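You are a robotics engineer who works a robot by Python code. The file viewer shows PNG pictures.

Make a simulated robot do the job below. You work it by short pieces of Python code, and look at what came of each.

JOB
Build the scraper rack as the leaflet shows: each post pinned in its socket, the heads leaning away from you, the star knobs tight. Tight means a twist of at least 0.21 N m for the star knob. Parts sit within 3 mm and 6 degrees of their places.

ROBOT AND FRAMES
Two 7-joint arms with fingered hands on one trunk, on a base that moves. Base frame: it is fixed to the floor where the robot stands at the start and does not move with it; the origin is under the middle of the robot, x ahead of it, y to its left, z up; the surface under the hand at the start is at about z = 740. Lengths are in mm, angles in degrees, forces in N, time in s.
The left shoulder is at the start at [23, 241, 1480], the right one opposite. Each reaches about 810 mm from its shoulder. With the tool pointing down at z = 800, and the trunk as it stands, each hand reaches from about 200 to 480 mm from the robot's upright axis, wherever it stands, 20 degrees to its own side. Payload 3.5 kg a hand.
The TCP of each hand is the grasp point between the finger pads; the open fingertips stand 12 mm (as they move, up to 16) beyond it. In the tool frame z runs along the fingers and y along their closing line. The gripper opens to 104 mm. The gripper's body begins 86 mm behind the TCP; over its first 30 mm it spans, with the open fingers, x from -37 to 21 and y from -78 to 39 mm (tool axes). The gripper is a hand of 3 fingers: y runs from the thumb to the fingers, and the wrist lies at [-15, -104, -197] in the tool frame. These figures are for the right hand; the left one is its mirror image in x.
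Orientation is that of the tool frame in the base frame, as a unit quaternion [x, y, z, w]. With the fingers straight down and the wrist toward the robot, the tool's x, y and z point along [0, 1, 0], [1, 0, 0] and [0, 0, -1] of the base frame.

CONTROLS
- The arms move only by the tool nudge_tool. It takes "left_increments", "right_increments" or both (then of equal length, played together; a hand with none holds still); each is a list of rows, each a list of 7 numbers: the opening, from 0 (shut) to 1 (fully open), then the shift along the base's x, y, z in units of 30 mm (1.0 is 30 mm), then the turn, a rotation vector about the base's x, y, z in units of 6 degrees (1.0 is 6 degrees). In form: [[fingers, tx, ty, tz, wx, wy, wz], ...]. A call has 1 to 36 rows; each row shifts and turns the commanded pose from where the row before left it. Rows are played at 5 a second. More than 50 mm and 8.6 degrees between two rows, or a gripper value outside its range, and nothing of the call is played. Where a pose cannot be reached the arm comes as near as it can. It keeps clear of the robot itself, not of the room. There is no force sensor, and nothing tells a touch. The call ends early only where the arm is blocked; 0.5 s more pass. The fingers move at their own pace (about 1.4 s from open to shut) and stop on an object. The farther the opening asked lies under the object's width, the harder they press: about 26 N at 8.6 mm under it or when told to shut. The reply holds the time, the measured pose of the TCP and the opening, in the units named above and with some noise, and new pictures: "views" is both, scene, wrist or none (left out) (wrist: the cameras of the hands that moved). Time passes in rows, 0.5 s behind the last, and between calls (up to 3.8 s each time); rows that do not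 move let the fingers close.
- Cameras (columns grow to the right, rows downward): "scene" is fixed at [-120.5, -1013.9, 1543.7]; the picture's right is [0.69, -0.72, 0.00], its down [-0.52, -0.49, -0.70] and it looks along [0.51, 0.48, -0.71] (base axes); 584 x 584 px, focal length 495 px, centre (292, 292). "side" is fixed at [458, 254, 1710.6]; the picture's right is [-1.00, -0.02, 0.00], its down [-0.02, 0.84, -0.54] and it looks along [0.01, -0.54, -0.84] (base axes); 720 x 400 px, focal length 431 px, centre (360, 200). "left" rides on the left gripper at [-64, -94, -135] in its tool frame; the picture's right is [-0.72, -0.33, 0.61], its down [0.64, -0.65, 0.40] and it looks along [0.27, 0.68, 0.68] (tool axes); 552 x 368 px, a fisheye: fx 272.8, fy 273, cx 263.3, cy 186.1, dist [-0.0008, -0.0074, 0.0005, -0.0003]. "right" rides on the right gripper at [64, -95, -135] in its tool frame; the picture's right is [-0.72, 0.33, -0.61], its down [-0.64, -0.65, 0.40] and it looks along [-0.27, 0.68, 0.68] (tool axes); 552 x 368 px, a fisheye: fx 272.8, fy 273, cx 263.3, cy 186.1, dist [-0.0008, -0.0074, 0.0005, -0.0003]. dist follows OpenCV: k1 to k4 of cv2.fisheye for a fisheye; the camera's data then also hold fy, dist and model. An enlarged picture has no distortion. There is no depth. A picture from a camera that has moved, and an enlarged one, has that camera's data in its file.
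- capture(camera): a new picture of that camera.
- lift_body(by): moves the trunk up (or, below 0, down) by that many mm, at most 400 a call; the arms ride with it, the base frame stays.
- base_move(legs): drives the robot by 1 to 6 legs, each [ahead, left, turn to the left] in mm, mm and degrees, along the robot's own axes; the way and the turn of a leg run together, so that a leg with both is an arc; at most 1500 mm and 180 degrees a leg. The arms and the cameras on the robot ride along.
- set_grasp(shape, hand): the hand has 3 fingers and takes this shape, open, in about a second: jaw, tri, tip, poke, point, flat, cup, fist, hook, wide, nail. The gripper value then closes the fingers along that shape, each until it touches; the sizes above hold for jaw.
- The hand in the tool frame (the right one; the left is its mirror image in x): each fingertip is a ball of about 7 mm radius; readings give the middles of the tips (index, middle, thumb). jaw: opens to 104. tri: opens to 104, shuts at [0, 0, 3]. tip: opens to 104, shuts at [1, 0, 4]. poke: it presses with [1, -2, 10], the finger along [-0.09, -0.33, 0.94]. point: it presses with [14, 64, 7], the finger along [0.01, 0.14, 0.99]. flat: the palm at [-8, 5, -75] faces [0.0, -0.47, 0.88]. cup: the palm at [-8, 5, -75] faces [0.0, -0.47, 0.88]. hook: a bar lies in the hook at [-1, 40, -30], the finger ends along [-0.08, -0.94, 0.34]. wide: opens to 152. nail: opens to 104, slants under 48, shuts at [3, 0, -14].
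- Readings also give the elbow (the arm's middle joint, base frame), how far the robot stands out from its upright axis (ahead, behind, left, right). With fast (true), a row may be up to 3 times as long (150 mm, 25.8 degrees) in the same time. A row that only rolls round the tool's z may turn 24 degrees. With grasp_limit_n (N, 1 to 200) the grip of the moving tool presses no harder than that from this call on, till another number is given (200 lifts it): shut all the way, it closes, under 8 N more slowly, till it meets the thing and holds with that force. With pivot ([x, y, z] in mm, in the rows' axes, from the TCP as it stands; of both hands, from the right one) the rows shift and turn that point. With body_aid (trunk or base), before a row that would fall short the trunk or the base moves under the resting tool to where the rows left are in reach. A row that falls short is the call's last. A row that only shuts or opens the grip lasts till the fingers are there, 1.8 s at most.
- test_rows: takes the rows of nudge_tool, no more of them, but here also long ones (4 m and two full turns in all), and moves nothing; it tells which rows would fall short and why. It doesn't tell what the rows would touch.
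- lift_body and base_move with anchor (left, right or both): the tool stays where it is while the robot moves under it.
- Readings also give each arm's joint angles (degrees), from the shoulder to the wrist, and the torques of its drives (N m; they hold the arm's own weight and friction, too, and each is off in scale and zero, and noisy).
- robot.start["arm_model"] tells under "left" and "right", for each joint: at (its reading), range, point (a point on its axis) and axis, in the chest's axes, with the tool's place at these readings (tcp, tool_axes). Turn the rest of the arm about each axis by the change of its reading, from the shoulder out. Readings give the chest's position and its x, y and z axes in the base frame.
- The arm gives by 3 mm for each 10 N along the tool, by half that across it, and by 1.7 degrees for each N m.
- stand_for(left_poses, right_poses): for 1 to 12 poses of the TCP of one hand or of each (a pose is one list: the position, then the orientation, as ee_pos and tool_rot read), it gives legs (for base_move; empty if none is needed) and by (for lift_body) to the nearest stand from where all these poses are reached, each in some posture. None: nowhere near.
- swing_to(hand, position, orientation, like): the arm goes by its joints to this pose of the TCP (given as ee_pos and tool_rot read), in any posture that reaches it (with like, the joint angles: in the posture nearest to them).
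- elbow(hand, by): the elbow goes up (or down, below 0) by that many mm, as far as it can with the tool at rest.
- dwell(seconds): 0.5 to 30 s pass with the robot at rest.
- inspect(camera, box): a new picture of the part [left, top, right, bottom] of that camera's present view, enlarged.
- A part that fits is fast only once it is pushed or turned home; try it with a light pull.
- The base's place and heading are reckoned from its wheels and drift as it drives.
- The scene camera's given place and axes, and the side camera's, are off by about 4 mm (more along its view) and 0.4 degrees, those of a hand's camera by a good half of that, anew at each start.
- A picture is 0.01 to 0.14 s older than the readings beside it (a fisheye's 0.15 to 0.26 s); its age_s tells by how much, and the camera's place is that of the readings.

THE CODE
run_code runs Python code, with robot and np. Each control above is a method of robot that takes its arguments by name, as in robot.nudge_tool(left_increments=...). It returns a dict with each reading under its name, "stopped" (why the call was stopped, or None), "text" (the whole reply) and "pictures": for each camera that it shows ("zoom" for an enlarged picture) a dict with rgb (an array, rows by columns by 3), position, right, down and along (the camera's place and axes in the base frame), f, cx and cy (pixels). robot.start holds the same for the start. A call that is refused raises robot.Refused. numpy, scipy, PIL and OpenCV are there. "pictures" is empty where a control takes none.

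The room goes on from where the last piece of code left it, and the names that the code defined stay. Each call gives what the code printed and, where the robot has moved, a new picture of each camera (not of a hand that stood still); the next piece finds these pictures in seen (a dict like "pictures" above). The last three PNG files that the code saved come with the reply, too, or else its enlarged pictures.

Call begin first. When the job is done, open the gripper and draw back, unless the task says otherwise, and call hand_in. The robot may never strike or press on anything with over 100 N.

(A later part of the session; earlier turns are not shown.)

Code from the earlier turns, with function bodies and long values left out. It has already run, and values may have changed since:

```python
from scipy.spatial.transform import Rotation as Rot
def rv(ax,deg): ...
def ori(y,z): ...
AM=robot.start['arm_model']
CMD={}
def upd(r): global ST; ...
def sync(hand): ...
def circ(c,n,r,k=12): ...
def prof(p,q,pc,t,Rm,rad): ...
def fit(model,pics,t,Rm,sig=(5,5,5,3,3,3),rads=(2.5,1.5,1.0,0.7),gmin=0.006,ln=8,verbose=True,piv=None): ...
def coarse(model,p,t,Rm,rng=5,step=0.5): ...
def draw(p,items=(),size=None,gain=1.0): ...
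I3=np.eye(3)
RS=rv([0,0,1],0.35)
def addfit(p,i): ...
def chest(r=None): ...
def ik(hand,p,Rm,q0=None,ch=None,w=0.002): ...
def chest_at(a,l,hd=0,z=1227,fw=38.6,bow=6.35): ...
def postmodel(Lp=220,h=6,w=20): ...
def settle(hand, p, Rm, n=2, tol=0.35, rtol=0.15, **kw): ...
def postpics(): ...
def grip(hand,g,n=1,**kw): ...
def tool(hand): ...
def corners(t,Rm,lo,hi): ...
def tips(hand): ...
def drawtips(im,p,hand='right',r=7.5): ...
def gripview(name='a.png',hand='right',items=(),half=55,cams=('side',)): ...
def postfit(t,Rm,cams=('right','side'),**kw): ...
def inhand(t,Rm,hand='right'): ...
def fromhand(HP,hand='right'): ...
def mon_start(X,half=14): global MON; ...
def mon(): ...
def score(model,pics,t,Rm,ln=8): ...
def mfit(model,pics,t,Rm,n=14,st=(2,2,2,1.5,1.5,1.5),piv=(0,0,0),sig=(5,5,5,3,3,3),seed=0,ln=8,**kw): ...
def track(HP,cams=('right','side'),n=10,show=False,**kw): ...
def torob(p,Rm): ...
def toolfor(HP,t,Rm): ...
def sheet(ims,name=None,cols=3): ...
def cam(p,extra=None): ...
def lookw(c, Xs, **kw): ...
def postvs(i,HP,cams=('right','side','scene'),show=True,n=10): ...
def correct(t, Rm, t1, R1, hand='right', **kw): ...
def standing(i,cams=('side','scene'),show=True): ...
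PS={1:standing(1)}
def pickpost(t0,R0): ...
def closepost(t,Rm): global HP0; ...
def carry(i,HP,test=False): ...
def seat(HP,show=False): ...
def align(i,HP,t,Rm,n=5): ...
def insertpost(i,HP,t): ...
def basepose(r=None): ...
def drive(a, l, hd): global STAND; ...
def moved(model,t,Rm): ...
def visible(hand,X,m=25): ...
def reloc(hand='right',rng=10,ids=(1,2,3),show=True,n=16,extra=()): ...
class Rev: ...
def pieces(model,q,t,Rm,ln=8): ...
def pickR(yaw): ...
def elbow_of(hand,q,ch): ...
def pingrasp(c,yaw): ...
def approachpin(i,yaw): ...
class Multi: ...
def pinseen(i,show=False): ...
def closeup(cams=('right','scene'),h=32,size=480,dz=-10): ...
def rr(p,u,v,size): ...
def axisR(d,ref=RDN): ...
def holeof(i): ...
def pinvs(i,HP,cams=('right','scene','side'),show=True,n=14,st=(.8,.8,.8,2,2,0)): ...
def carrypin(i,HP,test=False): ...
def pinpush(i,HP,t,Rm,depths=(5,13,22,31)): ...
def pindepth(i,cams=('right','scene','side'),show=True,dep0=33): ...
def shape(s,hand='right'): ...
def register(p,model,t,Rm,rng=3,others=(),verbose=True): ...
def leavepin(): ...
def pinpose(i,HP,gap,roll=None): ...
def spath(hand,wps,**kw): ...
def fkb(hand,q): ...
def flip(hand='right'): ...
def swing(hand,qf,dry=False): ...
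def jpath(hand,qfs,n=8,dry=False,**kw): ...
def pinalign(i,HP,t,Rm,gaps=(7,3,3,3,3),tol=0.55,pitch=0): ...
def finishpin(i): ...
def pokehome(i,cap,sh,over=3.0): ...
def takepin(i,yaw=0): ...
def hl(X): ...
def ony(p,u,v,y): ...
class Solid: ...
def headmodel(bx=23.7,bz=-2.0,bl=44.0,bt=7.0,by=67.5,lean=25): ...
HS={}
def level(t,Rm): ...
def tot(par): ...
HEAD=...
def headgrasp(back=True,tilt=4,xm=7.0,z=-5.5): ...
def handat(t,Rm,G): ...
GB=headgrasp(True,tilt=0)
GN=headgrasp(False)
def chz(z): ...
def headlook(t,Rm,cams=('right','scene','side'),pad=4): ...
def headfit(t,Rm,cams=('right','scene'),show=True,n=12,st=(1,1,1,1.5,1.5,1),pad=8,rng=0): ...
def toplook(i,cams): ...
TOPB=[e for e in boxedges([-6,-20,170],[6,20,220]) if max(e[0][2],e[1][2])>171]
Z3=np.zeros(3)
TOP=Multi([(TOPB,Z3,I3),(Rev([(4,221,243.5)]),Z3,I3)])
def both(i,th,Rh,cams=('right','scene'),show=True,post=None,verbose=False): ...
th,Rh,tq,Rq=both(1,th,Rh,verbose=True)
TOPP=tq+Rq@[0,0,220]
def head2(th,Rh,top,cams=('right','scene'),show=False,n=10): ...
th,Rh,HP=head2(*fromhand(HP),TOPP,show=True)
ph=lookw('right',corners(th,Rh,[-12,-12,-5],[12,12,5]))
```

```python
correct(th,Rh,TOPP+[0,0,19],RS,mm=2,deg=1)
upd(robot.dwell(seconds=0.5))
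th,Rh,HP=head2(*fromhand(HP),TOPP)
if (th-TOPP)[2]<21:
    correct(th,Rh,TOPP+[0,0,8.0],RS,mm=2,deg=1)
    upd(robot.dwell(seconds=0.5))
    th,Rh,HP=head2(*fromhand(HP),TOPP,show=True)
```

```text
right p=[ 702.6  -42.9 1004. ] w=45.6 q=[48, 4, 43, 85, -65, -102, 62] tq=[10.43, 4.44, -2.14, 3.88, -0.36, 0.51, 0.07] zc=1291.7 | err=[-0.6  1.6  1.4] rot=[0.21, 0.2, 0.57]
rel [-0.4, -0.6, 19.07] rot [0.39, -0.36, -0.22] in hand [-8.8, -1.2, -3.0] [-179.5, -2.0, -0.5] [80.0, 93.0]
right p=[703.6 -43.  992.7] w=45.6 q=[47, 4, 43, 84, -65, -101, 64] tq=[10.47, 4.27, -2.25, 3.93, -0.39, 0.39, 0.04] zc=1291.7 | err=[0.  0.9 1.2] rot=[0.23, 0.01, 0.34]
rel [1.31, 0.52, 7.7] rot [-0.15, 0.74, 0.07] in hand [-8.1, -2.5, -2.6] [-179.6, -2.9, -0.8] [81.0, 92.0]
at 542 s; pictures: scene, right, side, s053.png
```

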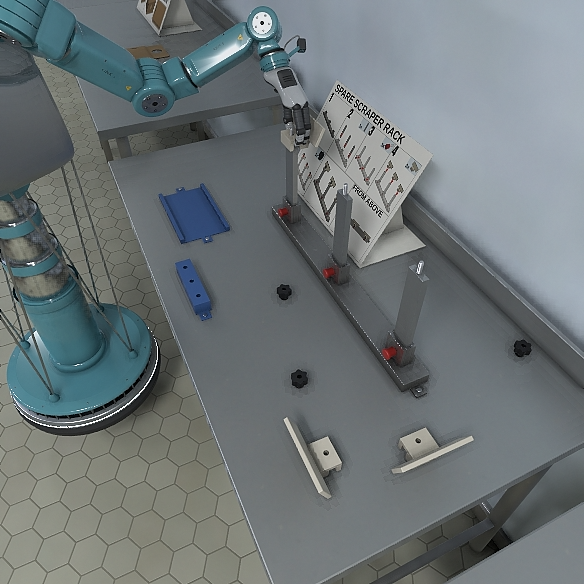

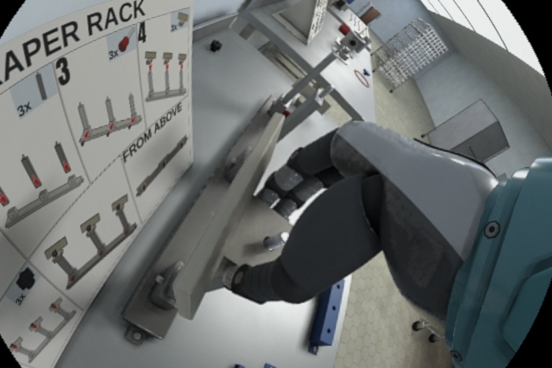

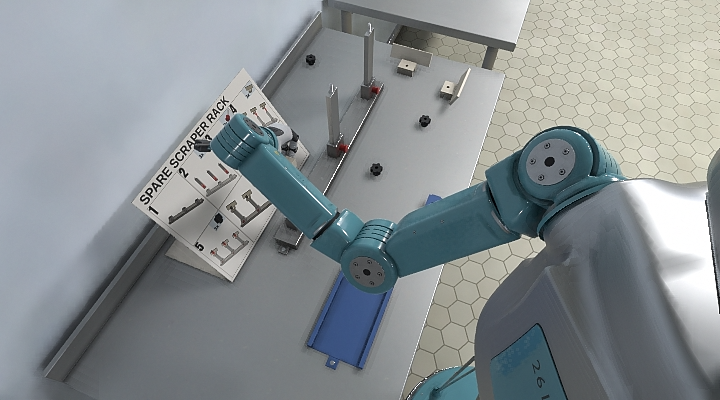

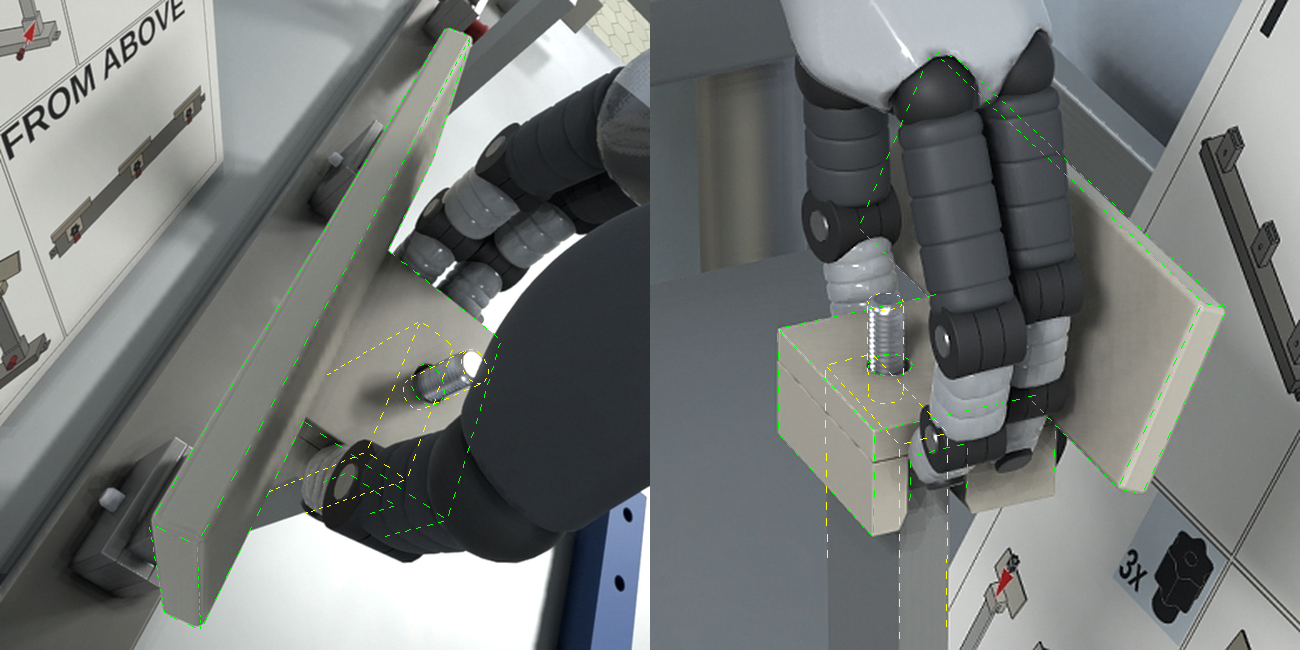

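```python
spath('right',[(CMD['right'][0]+[-0.7,0,-1.5],None)],mm=1.5)
th,Rh,HP=head2(*fromhand(HP),TOPP)
for w in (48,56,68): grip('right',w/104,n=2)
spath('right',[(CMD['right'][0]+[-4,0,3],None),(CMD['right'][0]+[-12,0,55],None)],mm=6)
upd(robot.dwell(seconds=0.5))
th,Rh,_=head2(th,Rh,TOPP,show=True)
```

```text
right p=[702.  -41.9 991.3] w=45.6 q=[47, 4, 43, 84, -65, -101, 64] tq=[10.18, 3.72, -1.84, 3.44, -0.19, 0.14, 0.0] zc=1291.7 | err=[-0.9  2.   1.3] rot=[0.11, -0.01, 0.34]
rel [-0.31, -0.65, 8.57] rot [-0.14, 1.03, -0.02] in hand [-8.1, -0.2, -5.0] [-179.5, -3.2, -0.7] [79.0, 95.0]
right p=[703.6 -42.2 990. ] w=49.6 q=[47, 4, 43, 84, -65, -101, 64] tq=[9.7, 3.5, -1.78, 3.53, -0.22, 0.24, 0.03] zc=1291.7 | err=[ 0.7  1.7 -0. ] rot=[0.23, 0.01, 0.34]
right p=[703.5 -41.9 989.5] w=56.3 q=[46, 4, 43, 84, -65, -101, 64] tq=[10.68, 4.68, -2.29, 4.02, -0.4, 0.35, 0.03] zc=1291.7 | err=[ 0.6  2.  -0.5] rot=[0.23, 0.01, 0.34]
right p=[703.6 -42.1 989.7] w=66.0 q=[47, 4, 43, 84, -65, -101, 64] tq=[10.48, 4.74, -2.12, 3.96, -0.4, 0.36, 0.0] zc=1291.7 | err=[ 0.7  1.8 -0.3] rot=[0.23, 0.01, 0.34]
right p=[ 690.6  -41.7 1044.7] w=66.0 q=[50, 4, 40, 91, -68, -107, 56] tq=[10.99, 4.76, -2.41, 3.21, -0.38, 0.33, 0.0] zc=1291.7 | err=[-0.3  2.2 -0.3] rot=[0.23, 0.01, 0.34]
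rel [2.22, -0.43, 8.97] rot [-0.41, 4.19, -0.19] in hand [3.8, -0.7, 48.5] [-179.9, -6.4, -0.6] [89.0, 97.0]
at 548 s; pictures: scene, right, side, s054.png
```

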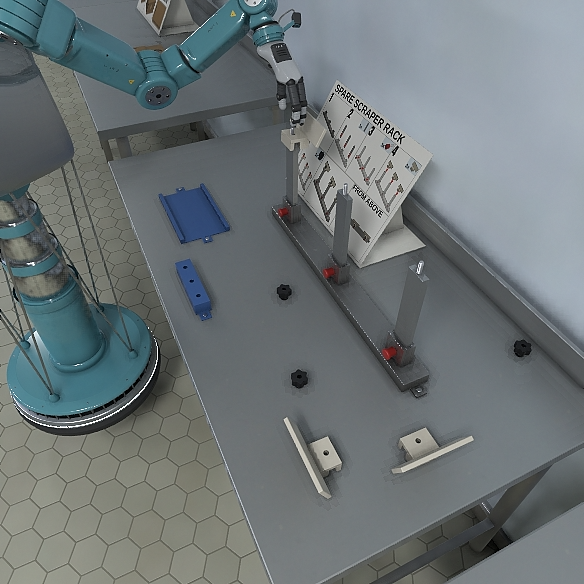

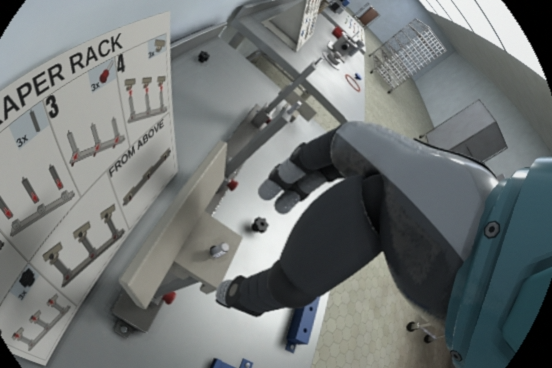

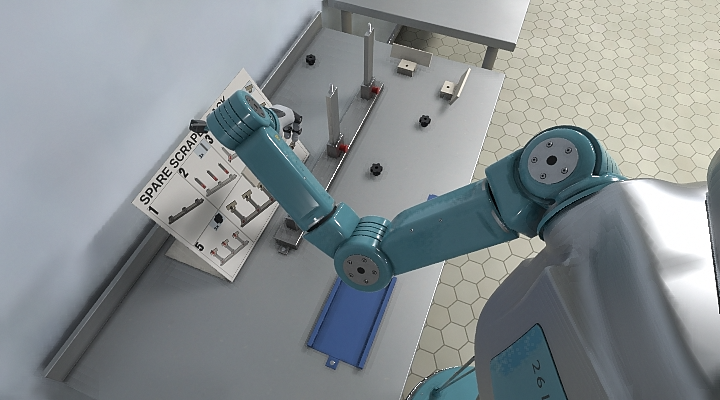

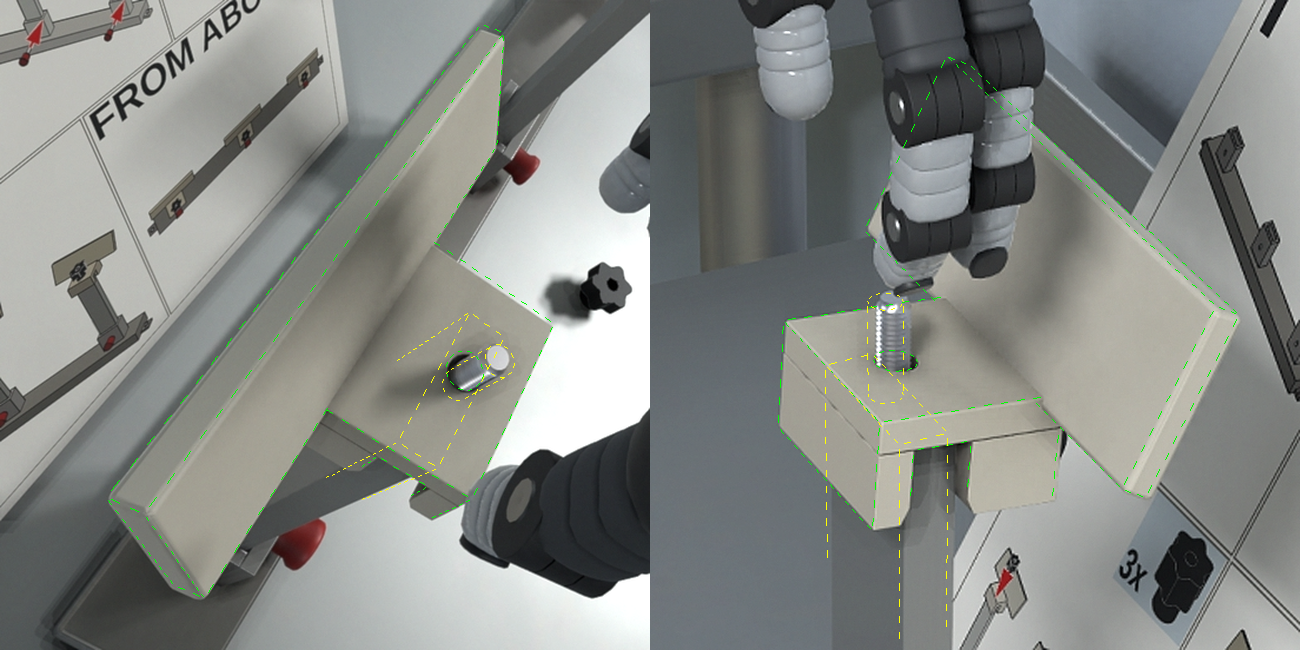

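```python
spath('right',[(CMD['right'][0]+[-50,0,25],None),(CMD['right'][0]+[-110,0,25],None)],mm=14)
print([j['range'] for j in robot.start['arm_model']['right']['joints']] if 'joints' in robot.start['arm_model']['right'] else robot.start['arm_model']['right'])
```

```text
right p=[ 581.   -41.5 1072. ] w=66.0 q=[40, -4, 38, 121, -76, -115, 39] tq=[8.55, 2.98, -1.89, 2.54, -0.29, 0.44, -0.01] zc=1291.6 | err=[0.1 2.4 2. ] rot=[0.22, 0.01, 0.45]
{'at': [-22.53, 43.85, 0.01, 104.53, 31.44, -41.6, 15.14], 'range': [[-66.0, 170.0], [-23.0, 147.0], [-147.0, 147.0], [2.0, 144.0], [-164.0, 164.0], [-115.0, 115.0], [-172.0, 172.0]], 'point': [[20.0, -173.5, 0.0], [20.0, -240.5, 0.0], [-5.0, -303.2, -60.3], [-36.8, -449.5, -211.9], [48.0, -453.3, -251.3], [230.4, -420.4, -289.9], [263.9, -420.4, -333.6]], 'axis': [[0.0, -1.0, 0.0], [-0.9237, 0.0, 0.3832], [-0.2763, -0.6928, -0.6661], [0.2654, -0.7211, 0.64], [0.9635, 0.1737, -0.2037], [0.2078, -0.9651, 0.1596], [0.6083, -0.0003, -0.7937]], 'slides': [False, False, False, False, False, False, False], 'tcp': [336.4, -405.4, -486.3], 'tool_axes': [[-0.0005, 1.0, -0.0008], [1.0, 0.0005, 0.0082], [0.0082, -0.0008, -1.0]]}
at 551 s; pictures: scene, right, side
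```

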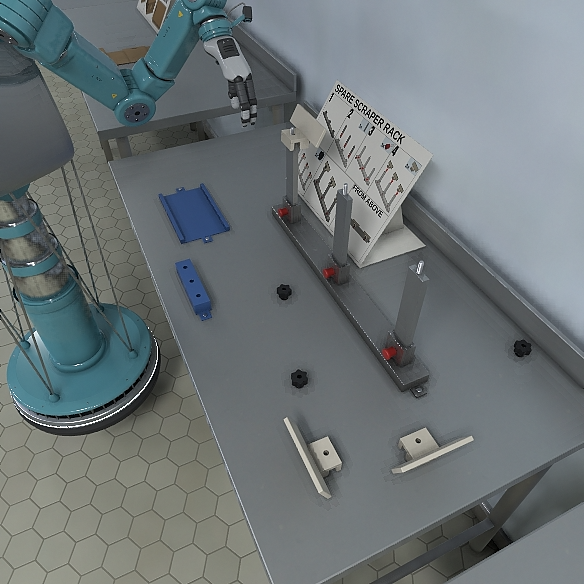

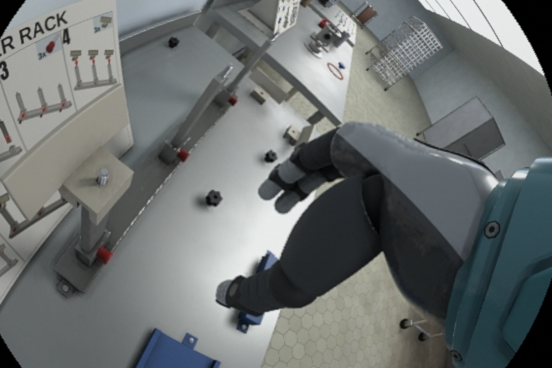

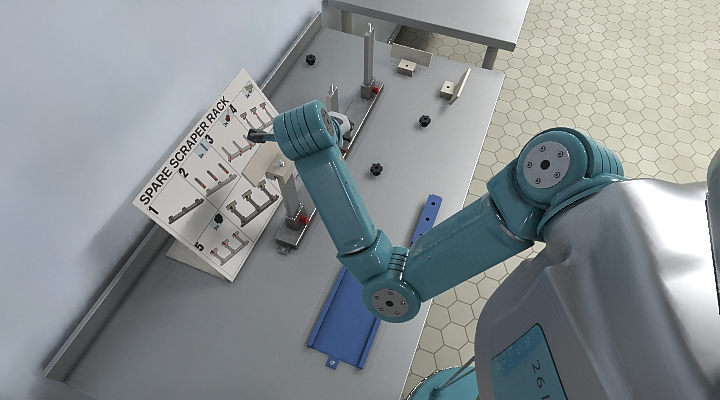

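```python
RG=np.array(AM['right']['range'])
def margin(q): return np.min(np.minimum(q-RG[:,0],RG[:,1]-q)-np.array([0,0,0,0,0,0,0]))
def solve(p,Rm,ch,seeds=([30,15,-15,70,-10,-60,50],[45,5,40,90,-65,-100,60],[0,45,0,100,30,-50,-40],[10,60,-30,90,60,-80,-60])):
    best=None
    for s in seeds:
        q,e=ik('right',p,Rm,q0=s,ch=ch)
        if e<1.5 and (best is None or margin(q)>margin(best)): best=q
    return best
SEAT={1:np.array([691,-42,995.]),2:np.array([692.6,-287.3,993.4]),3:np.array([694.4,-533.1,993.])}
tasks={'pickA_GB':handat(*HS['A'],GB),'pickA_GN':handat(*HS['A'],GN),'pickB_GN':handat(*HS['B'],GN),'pickB_GB':handat(*HS['B'],GB),
 'p2_GB':handat(SEAT[2]+[0,0,50],RS,GB),'p2_GN':handat(SEAT[2]+[0,0,50],RS,GN),'p3_GB':handat(SEAT[3]+[0,0,50],RS,GB),'p3_GN':handat(SEAT[3]+[0,0,50],RS,GN)}
import time; t0=time.time()
for z in (1290,1380):
  for hd in (20,40):
    print('z',z,'hd',hd)
    for k,(p_,R_) in tasks.items():
        row=[]
        for l in range(-800,50,100):
            q=solve(p_,R_,chest_at(50,l,hd,**chz(z)))
            row.append('  .' if q is None else '%3d'%margin(q))
        print('  %-9s'%k,' '.join(row))
print(list(range(-800,50,100)),time.time()-t0)
```

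```text
z 1290 hd 20
  pickA_GB   38  53  52  52  57  45  38   .   .
  pickA_GN    .   6   7  13  19  27  33  38  51
  pickB_GN   30  44  55  61  67  61  29   .   .
  pickB_GB    .   .   .   .   .   .   .   .   .
  p2_GB       .   .   .   .   .   .   7  10  15
  p2_GN       .   .   .   .   .  36  33  27  17
  p3_GB       .   .   .   9   9  12  18  29  42
  p3_GN       .   .  22  34  30  23   .   .   .
z 1290 hd 40
  pickA_GB   52  43  40  43  54  56  31   .   .
  pickA_GN    6  10  15  13  20  25  26  33  46
  pickB_GN   46  52  48  44  40  45  29   .   .
  pickB_GB    .   .   .   .   .   .   .   .   .
  p2_GB       .   .   .   .   8   6   9  15  24
  p2_GN       .   .   .  44  44  42  38  32  27
  p3_GB       .   .   6   8  12  19  30  46  46
  p3_GN      15  44  43  41  36  29  17   .   .
z 1380 hd 20
  pickA_GB   18  39  50  55  52  26   .   .   .
  pickA_GN    .   .  16  21  26  31  36  42   .
  pickB_GN    .  21  43  47  39   .   .   .   .
  pickB_GB    .   .   .   .   .   .   .   .   .
  p2_GB       .   .   .   .   .   .   .  16  20
  p2_GN       .   .   .   .   .   .  20   .   .
  p3_GB       .   .   .   .  16  18  23  34  13
  p3_GN       .   .   .   .  16   .   .   .   .
z 1380 hd 40
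  pickA_GB   47  60  57  66  61  34   .   .   .
  pickA_GN    .  15  18  21  25  28  30  40   .
  pickB_GN   38  47  53  54  46  25   .   .   .
  pickB_GB    .   .   .   .   .   .   .   .   .
  p2_GB       .   .   .   .   .  11  13  17  25
  p2_GN       .   .   .  15  47  45  41  35  26
  p3_GB       .   .  13  12  15  20  31  45  49
  p3_GN       .  38  46  44  39  31   .   .   .
[-800, -700, -600, -500, -400, -300, -200, -100, 0] 674.0447952747345
at 551 s; pictures: none, as the robot has not moved
```

```python
R_A=ori([1,0,0],[0,0,-1])
wps=[([540,-60,1060],rv([0,0,1],-45)@R_A),([520,-60,980],R_A)]
if spath('right',wps,test=True):
    spath('right',wps,mm=18,deg=6)
    drive(50,-290,38)
```

```text
12 right hand would fall short: row 7, 8, 9, 10, 11 (row 7: joint 4, 6 at its end (1 is at the shoulder); short by 13.0 mm and 7.0 degrees; another posture of the arm reaches the last pose; with body_aid the robot looks for a place from which the rows are in reach)
at 551 s; pictures: scene, side
```

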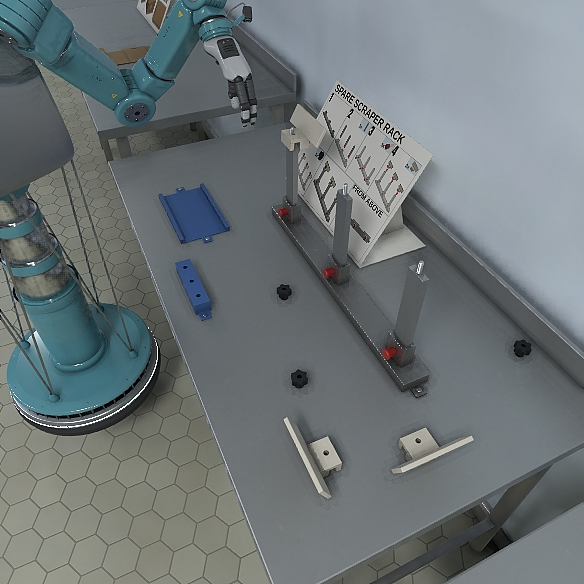

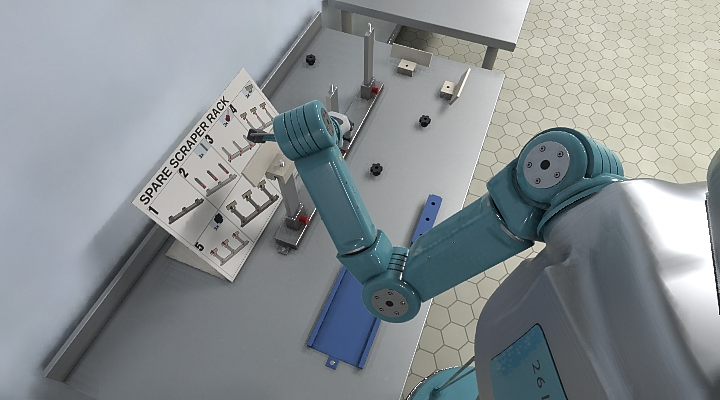

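```python
wps=[([570,-50,1030],rv([0,0,1],-80)@R_A),([560,-60,940],rv([0,0,1],-45)@R_A),([570,-100,890],R_A)]
if spath('right',wps,test=True):
    spath('right',wps,mm=18,deg=6)
    drive(50,-290,38)
```

```text
13 every row is in reach
right p=[568.7 -97.4 890.5] w=66.0 q=[-26, 19, 45, 119, 29, -69, 8] tq=[-0.67, 7.07, 4.45, 4.27, 0.12, 0.61, -0.01] zc=1291.5 | err=[-1.3  2.6  0.5] rot=[-0.31, 0.35, 0.46]
base [  47.9 -291.4    0. ] 37.8 None [315.0, 277.0, 506.0, 595.0]
right p=[ 580.1 -558.9  892.1] w=66.0 q=[-26, 19, 45, 119, 29, -69, 8] tq=[-0.73, 6.81, 4.47, 4.27, 0.09, 0.58, 0.0] zc=1291.4 | err=[-3.4  0.9  2.1] rot=[-0.32, 0.34, 0.38]
at 558 s; pictures: scene, right, left, side
```

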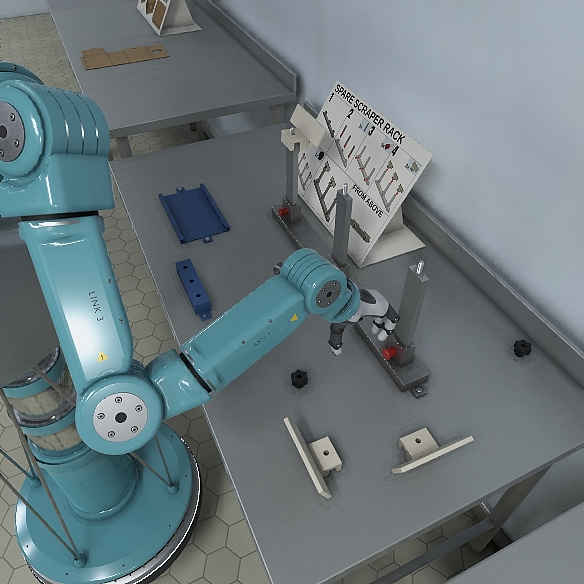

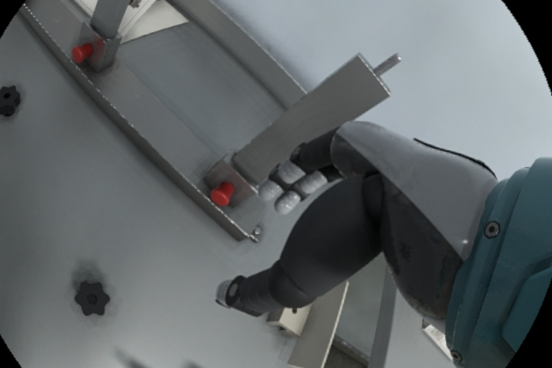

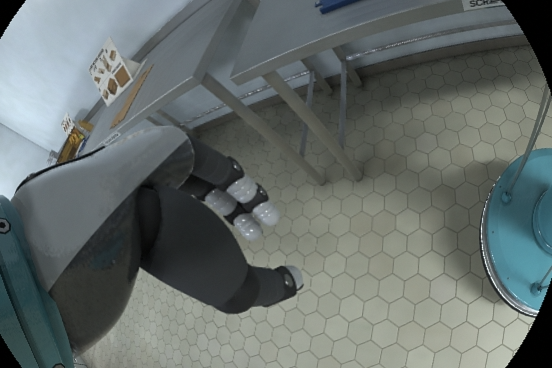

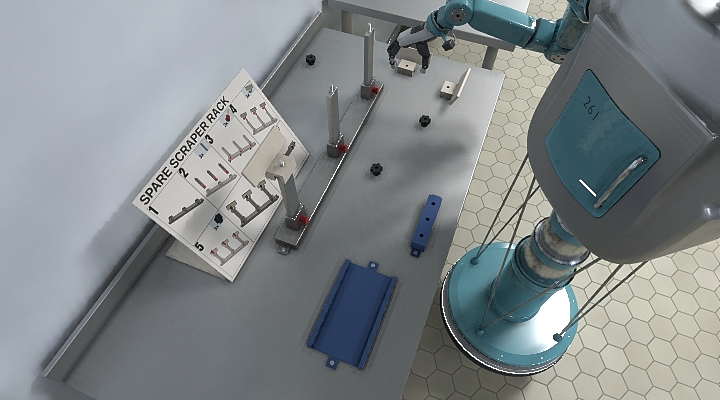

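```python
sync('right')
_=reloc(rng=12,ids=(2,3),show=True)
KN={'A':np.array([565,-275,763.]),'B':np.array([497,-495,763.]),'C':np.array([935,-618,763.])}
pk=[lookw(c,corners(KN['B'],I3,[-24,-24,-26],[24,24,6])) for c in('right','scene','side')]
sheet([draw(p,size=500 if p['cam']!='side' else 900,gain=2.0) for p in pk],'knobB.png',cols=2)
```

```text
seen shift [ -1.7 -11.   -0.8] yaw -0.14 [62.  58.5]
at 558 s; pictures: s055.png, s056.png
```

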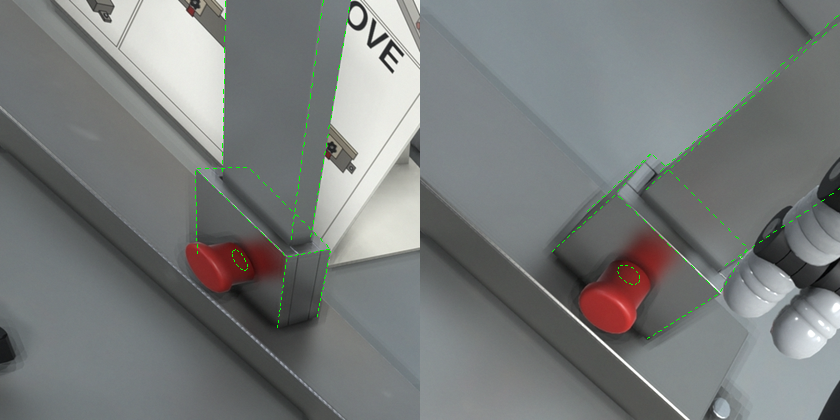

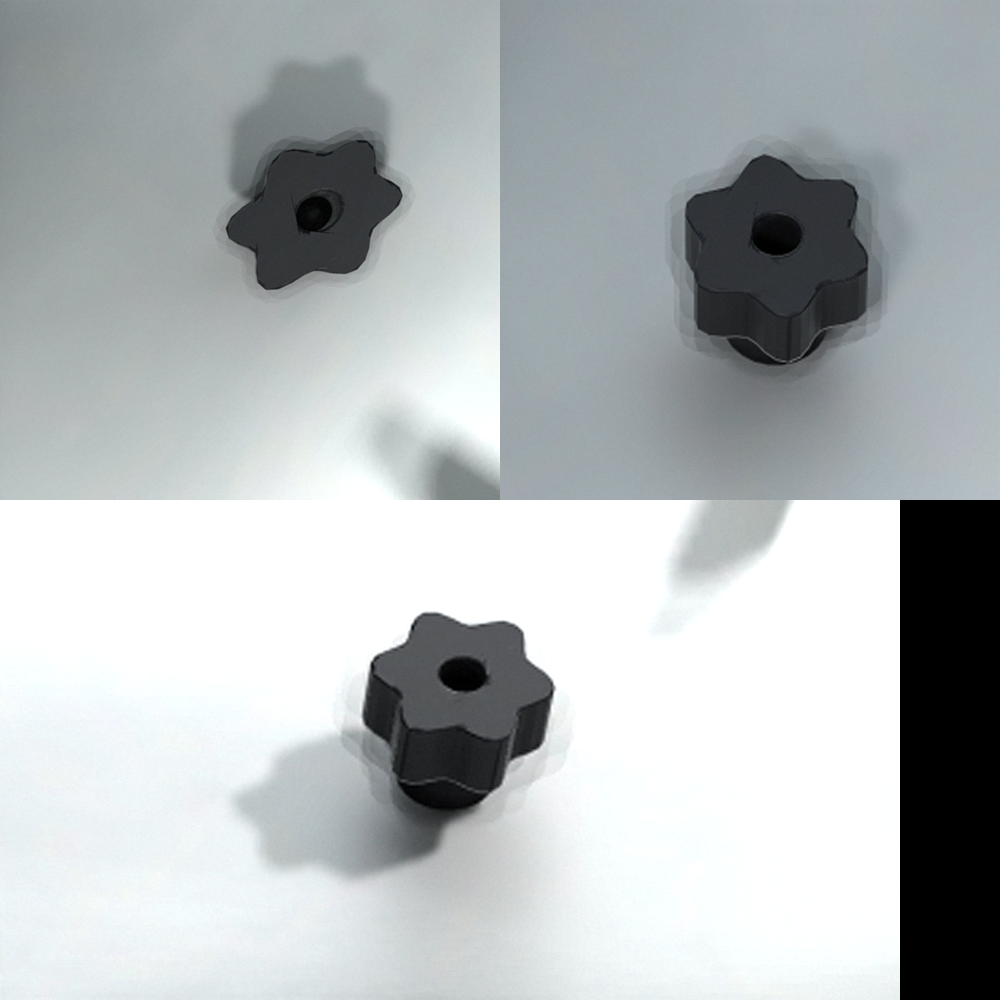

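```python
pkB=pk
HB=HS['B']; G=GN; print(np.round(G[0],1),np.round(G[1],2))
def pickway(Hh,G,up=55,back=6):
    pg,Rg_=torob(*handat(*Hh,G)); bx=torob(Z3,Hh[1])[1][:,0]
    return pg,Rg_,pg-back*bx+[0,0,up],bx
pg,Rg_,pa,bx=pickway(HB,G)
pp,Rp_=torob(*handat(SEAT[2],RS,G))
wps=[([580,-640,880],Rg_),(pa,Rg_)]
spath('right',wps+[(pg,None),(pg+[0,0,70],None),([560,-620,950],None),([560,-450,1060],rv([0,0,1],45)@Rg_),(pp+[-60,0,60],Rp_),(pp+[0,0,60],Rp_),(pp,Rp_)],test=True)
spath('right',wps,mm=14)
upd(robot.dwell(seconds=0.5))
ps=headlook(*HB,cams=('right','scene'))
t1=coarse(HEAD,ps[0],*HB,rng=5)
t3,R3=mfit(HEAD,[ps[0]],t1,HB[1],n=10,st=(1,1,.5,0,0,.5),sig=(5,5,3,.02,.02,1))
print(t3-HB[0], inhand(t3,R3)[0])
sheet([draw(ps[0],[(HEAD,t3,R3)],size=600,gain=1.4),draw(ps[1],[(HEAD,*HB)],size=600)],cols=2)
```

```text
[ 4.8  0.  -1.5] [[-1.   0.  -0.1]
 [ 0.   1.   0. ]
 [ 0.1  0.  -1. ]]
31 every row is in reach
right p=[ 623.7 -707.5  818.2] w=66.0 q=[-23, 31, 53, 77, 55, -50, -18] tq=[-0.94, 10.67, 4.95, 4.04, 0.24, 0.54, 0.03] zc=1291.4 | err=[-0.4  0.3 -0.2] rot=[0.13, -0.01, 0.14]
fit t [623.64, -699.44, 766.06] rot [-0.0, 0.0, -91.5] shift [0.01, 0.06, 0.08, 0.0, 0.0, -0.05] [('right', 42, 109, 0.09)]
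[-0.9  0.9  1.4] [-4.1 -0.  51.7]
at 562 s; pictures: scene, right, side, s057.png
```

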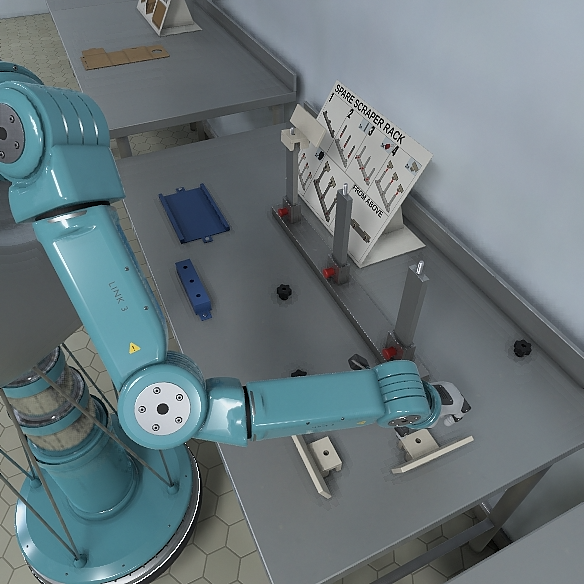

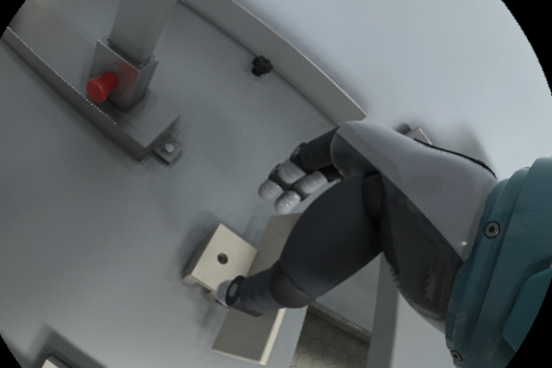

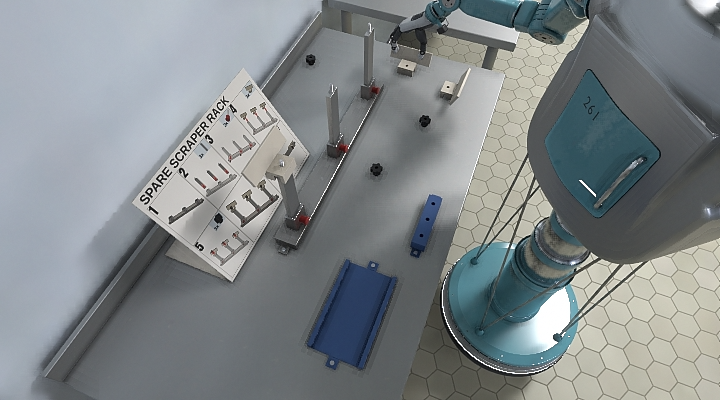

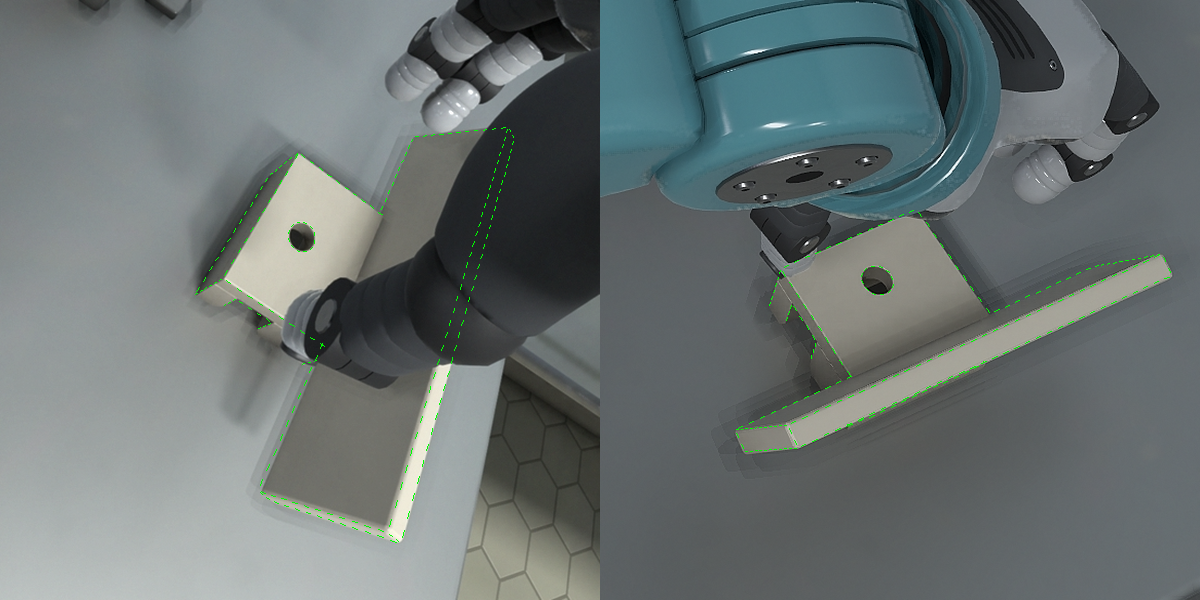

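```python
G=headgrasp(back=False,tilt=1,xm=5.0,z=-6.0); HB=(t3,R3)
pg,Rg_,pa,bx=pickway(HB,G)
spath('right',[(pg-4*bx+[0,0,6],Rg_),(pg-1.0*bx,Rg_)],mm=6)
upd(robot.dwell(seconds=0.5))
t4,R4,ps=headfit(*HB,st=(1,1,1,.2,.2,.5))
```

```text
right p=[ 623.5 -709.5  763. ] w=66.0 q=[-18, 30, 48, 67, 52, -41, -22] tq=[-1.08, 10.26, 4.46, 4.02, 0.2, 0.51, 0.07] zc=1291.4 | err=[ 0.3  0.2 -1.1] rot=[0.17, -0.1, -0.08]
head [622.8, -699.8, 766.1] rot [0.31, -0.11, -91.24] in hand [1.1, -0.8, -3.3] [-179.79, 1.29, 179.65] [88.]
tips in head [[-4.2, 42.1, -7.0], [12.4, 41.6, -7.6], [1.0, -40.7, -5.7]]
at 566 s; pictures: scene, right, side, s058.png
```

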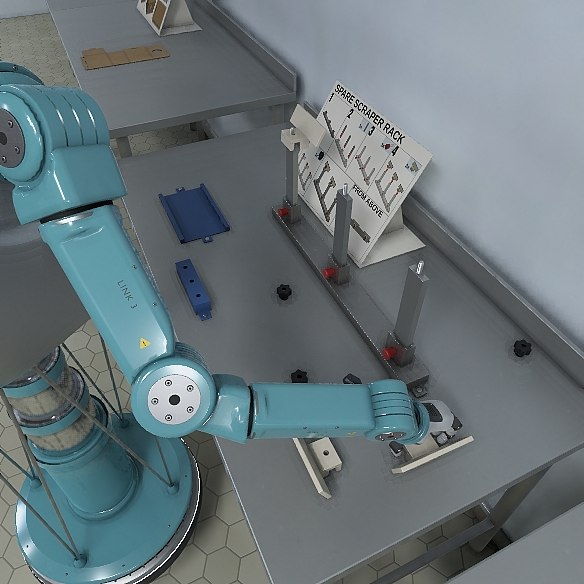

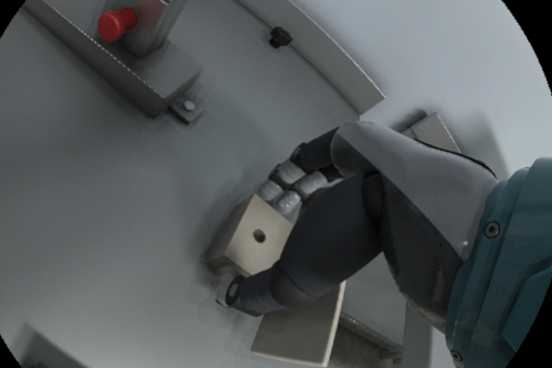

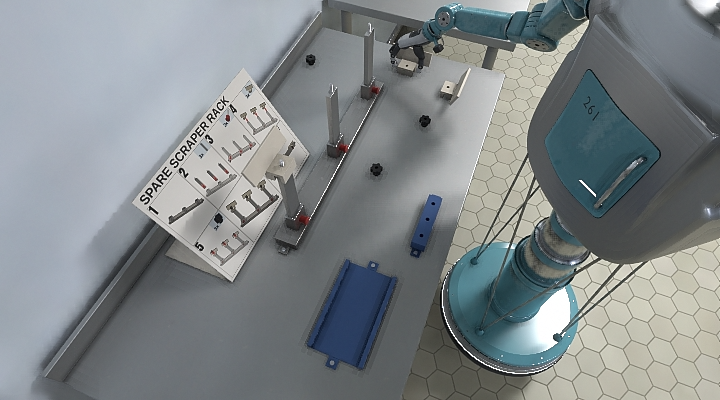

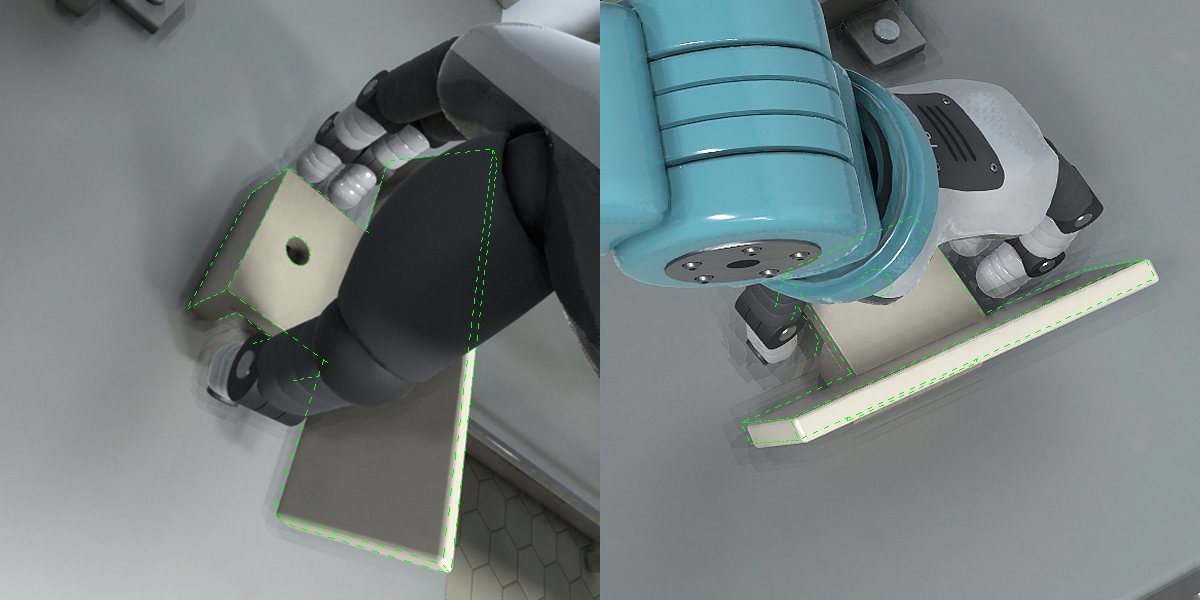

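```python
spath('right',[(CMD['right'][0]+1.5*bx+[-0.5,0,1.3],None)],mm=3,quiet=True)
for w in (58,52,48,44,40.8): grip('right',w/104,n=2)
t5,R5,ps=headfit(t4,R4,show=False)
HP=inhand(t5,R5)
spath('right',[(CMD['right'][0]+[0,0,12],None)],mm=3)
upd(robot.dwell(seconds=1))
t5,R5,ps=headfit(*fromhand(HP),show=False)
upd(robot.dwell(seconds=3))
t5,R5,ps=headfit(t5,R5,cams=('right','side'))
```

```text
right p=[ 622.1 -710.4  763.3] w=56.9 q=[-19, 30, 48, 67, 52, -41, -22] tq=[-0.48, 10.98, 4.4, 3.87, 0.28, 0.48, 0.01] zc=1291.4 | err=[-0.5  0.8 -2.1] rot=[0.17, -0.1, -0.08]
right p=[ 622.1 -710.4  763.3] w=52.1 q=[-19, 30, 48, 67, 52, -41, -22] tq=[-0.49, 10.97, 4.4, 3.82, 0.28, 0.43, 0.01] zc=1291.4 | err=[-0.5  0.8 -2.1] rot=[0.17, -0.1, -0.08]
right p=[ 622.3 -710.3  763.5] w=47.7 q=[-19, 30, 48, 67, 52, -41, -22] tq=[-0.87, 10.68, 4.39, 3.92, 0.18, 0.36, 0.04] zc=1291.4 | err=[-0.3  0.9 -1.9] rot=[0.27, -0.16, -0.08]
right p=[ 621.1 -712.1  765.1] w=46.6 q=[-19, 30, 48, 67, 52, -41, -23] tq=[-0.43, 10.96, 4.61, 3.75, 0.28, 0.55, -0.01] zc=1291.4 | err=[-1.5 -0.9 -0.3] rot=[0.17, -0.1, -0.08]
right p=[ 621.2 -712.   765. ] w=45.0 q=[-19, 30, 48, 67, 52, -41, -23] tq=[-0.54, 11.18, 4.45, 3.93, 0.26, 0.48, 0.05] zc=1291.4 | err=[-1.4 -0.8 -0.4] rot=[0.17, -0.1, -0.08]
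head [624.1, -702.0, 764.5] rot [0.6, -1.32, -90.83] in hand [1.4, 2.4, 0.3] [-179.5, 2.49, 179.24] [86.2]
tips in head [[-4.0, 27.6, -3.7], [12.6, 28.9, -4.5], [0.7, -34.3, -3.4]]
right p=[ 622.7 -710.5  776.5] w=45.8 q=[-20, 29, 49, 70, 52, -43, -20] tq=[-1.03, 10.96, 4.86, 4.32, 0.27, 0.55, 0.04] zc=1291.4 | err=[ 0.1  0.7 -0.9] rot=[0.24, -0.0, -0.08]
head [623.6, -700.3, 777.6] rot [0.31, 1.89, -90.59] in hand [1.5, 0.5, -1.4] [-179.71, -0.65, 179.01] [84.]
tips in head [[-4.3, 29.6, -6.1], [13.0, 30.8, -5.4], [0.9, -32.4, -5.2]]
head [623.6, -700.3, 777.7] rot [1.04, 1.15, -90.51] in hand [1.5, 0.4, -1.5] [-178.98, 0.09, 178.92] [84.1]
tips in head [[-4.4, 29.5, -6.5], [12.9, 30.7, -6.1], [0.7, -32.5, -4.9]]
at 577 s; pictures: scene, right, side, s059.png
```

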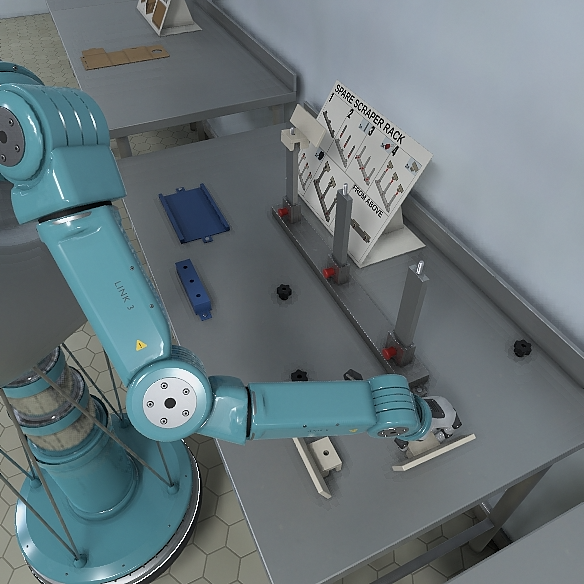

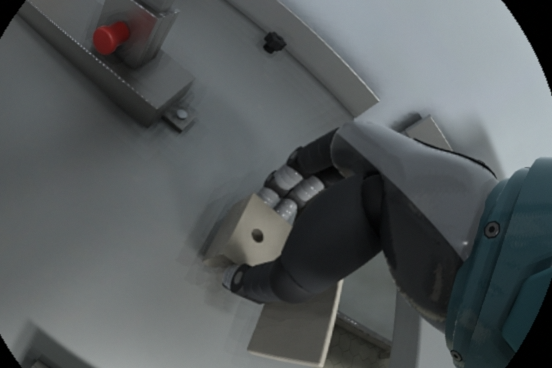

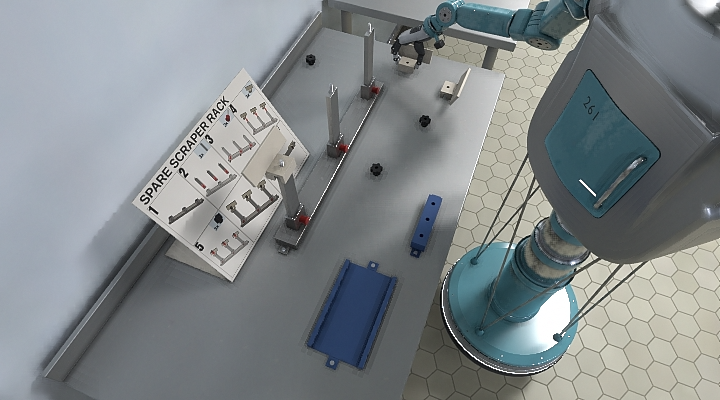

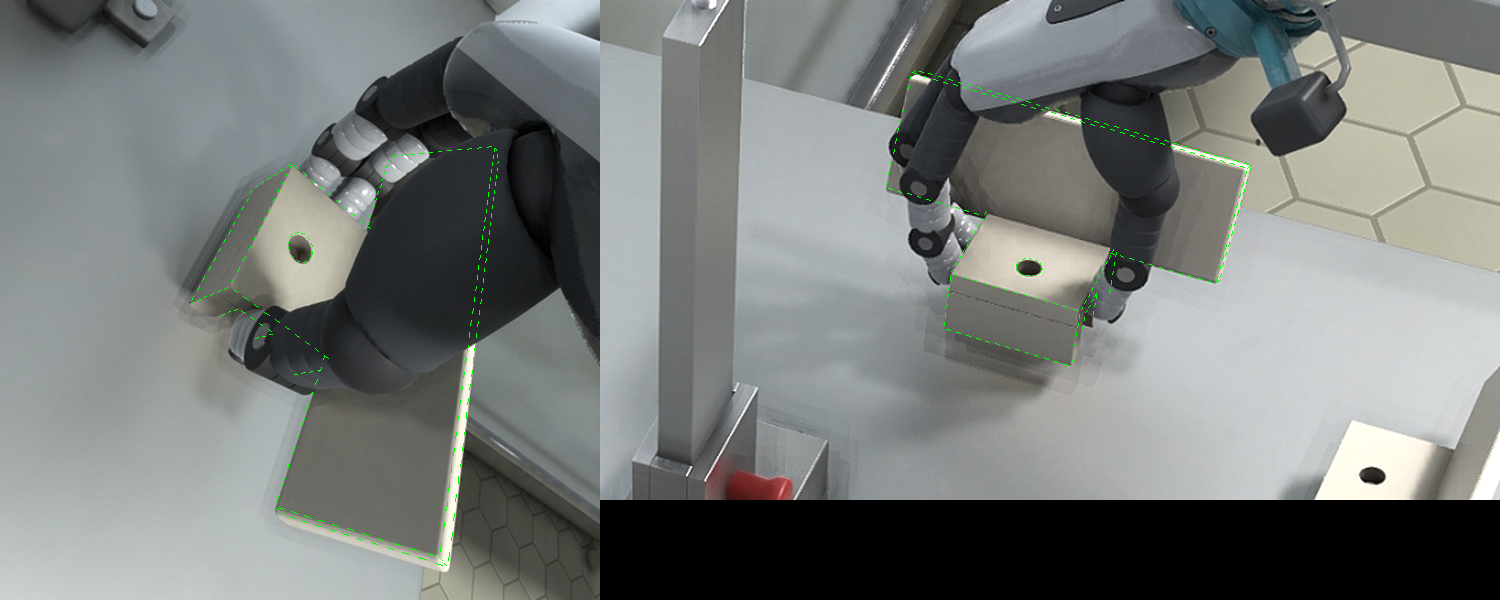

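```python
HP=inhand(t5,R5)
pp,Rp_=toolfor(HP,SEAT[2]+[-45,0,55],RS)
p0,R0=CMD['right']
wps=[(p0+[0,0,50],None),([570,-660,930],None),([550,-480,1050],rv([0,0,1],45)@R0),(pp+[-40,0,5],Rp_),(pp,Rp_)]
if spath('right',wps,test=True):
    spath('right',wps,mm=14,deg=4)
    upd(robot.dwell(seconds=0.7))
    t5,R5,ps=headfit(*fromhand(HP),cams=('right','scene','side'),pad=18)
```

```text
20 every row is in reach
right p=[ 650.6 -295.3 1045.6] w=45.5 q=[38, 60, -20, 93, 87, -79, -37] tq=[8.4, 9.05, 7.06, 2.38, 0.47, 0.55, 0.03] zc=1291.2 | err=[ 0.   1.3 -1.5] rot=[0.08, -0.02, 0.14]
head [649.0, -286.5, 1048.5] rot [0.37, 5.61, 0.75] in hand [-0.1, 0.2, -3.1] [-178.7, -5.65, 178.57] [79.2]
tips in head [[-4.9, 29.8, -8.8], [12.3, 30.9, -6.6], [-0.3, -32.2, -6.4]]
at 588 s; pictures: scene, right, side, s060.png
```

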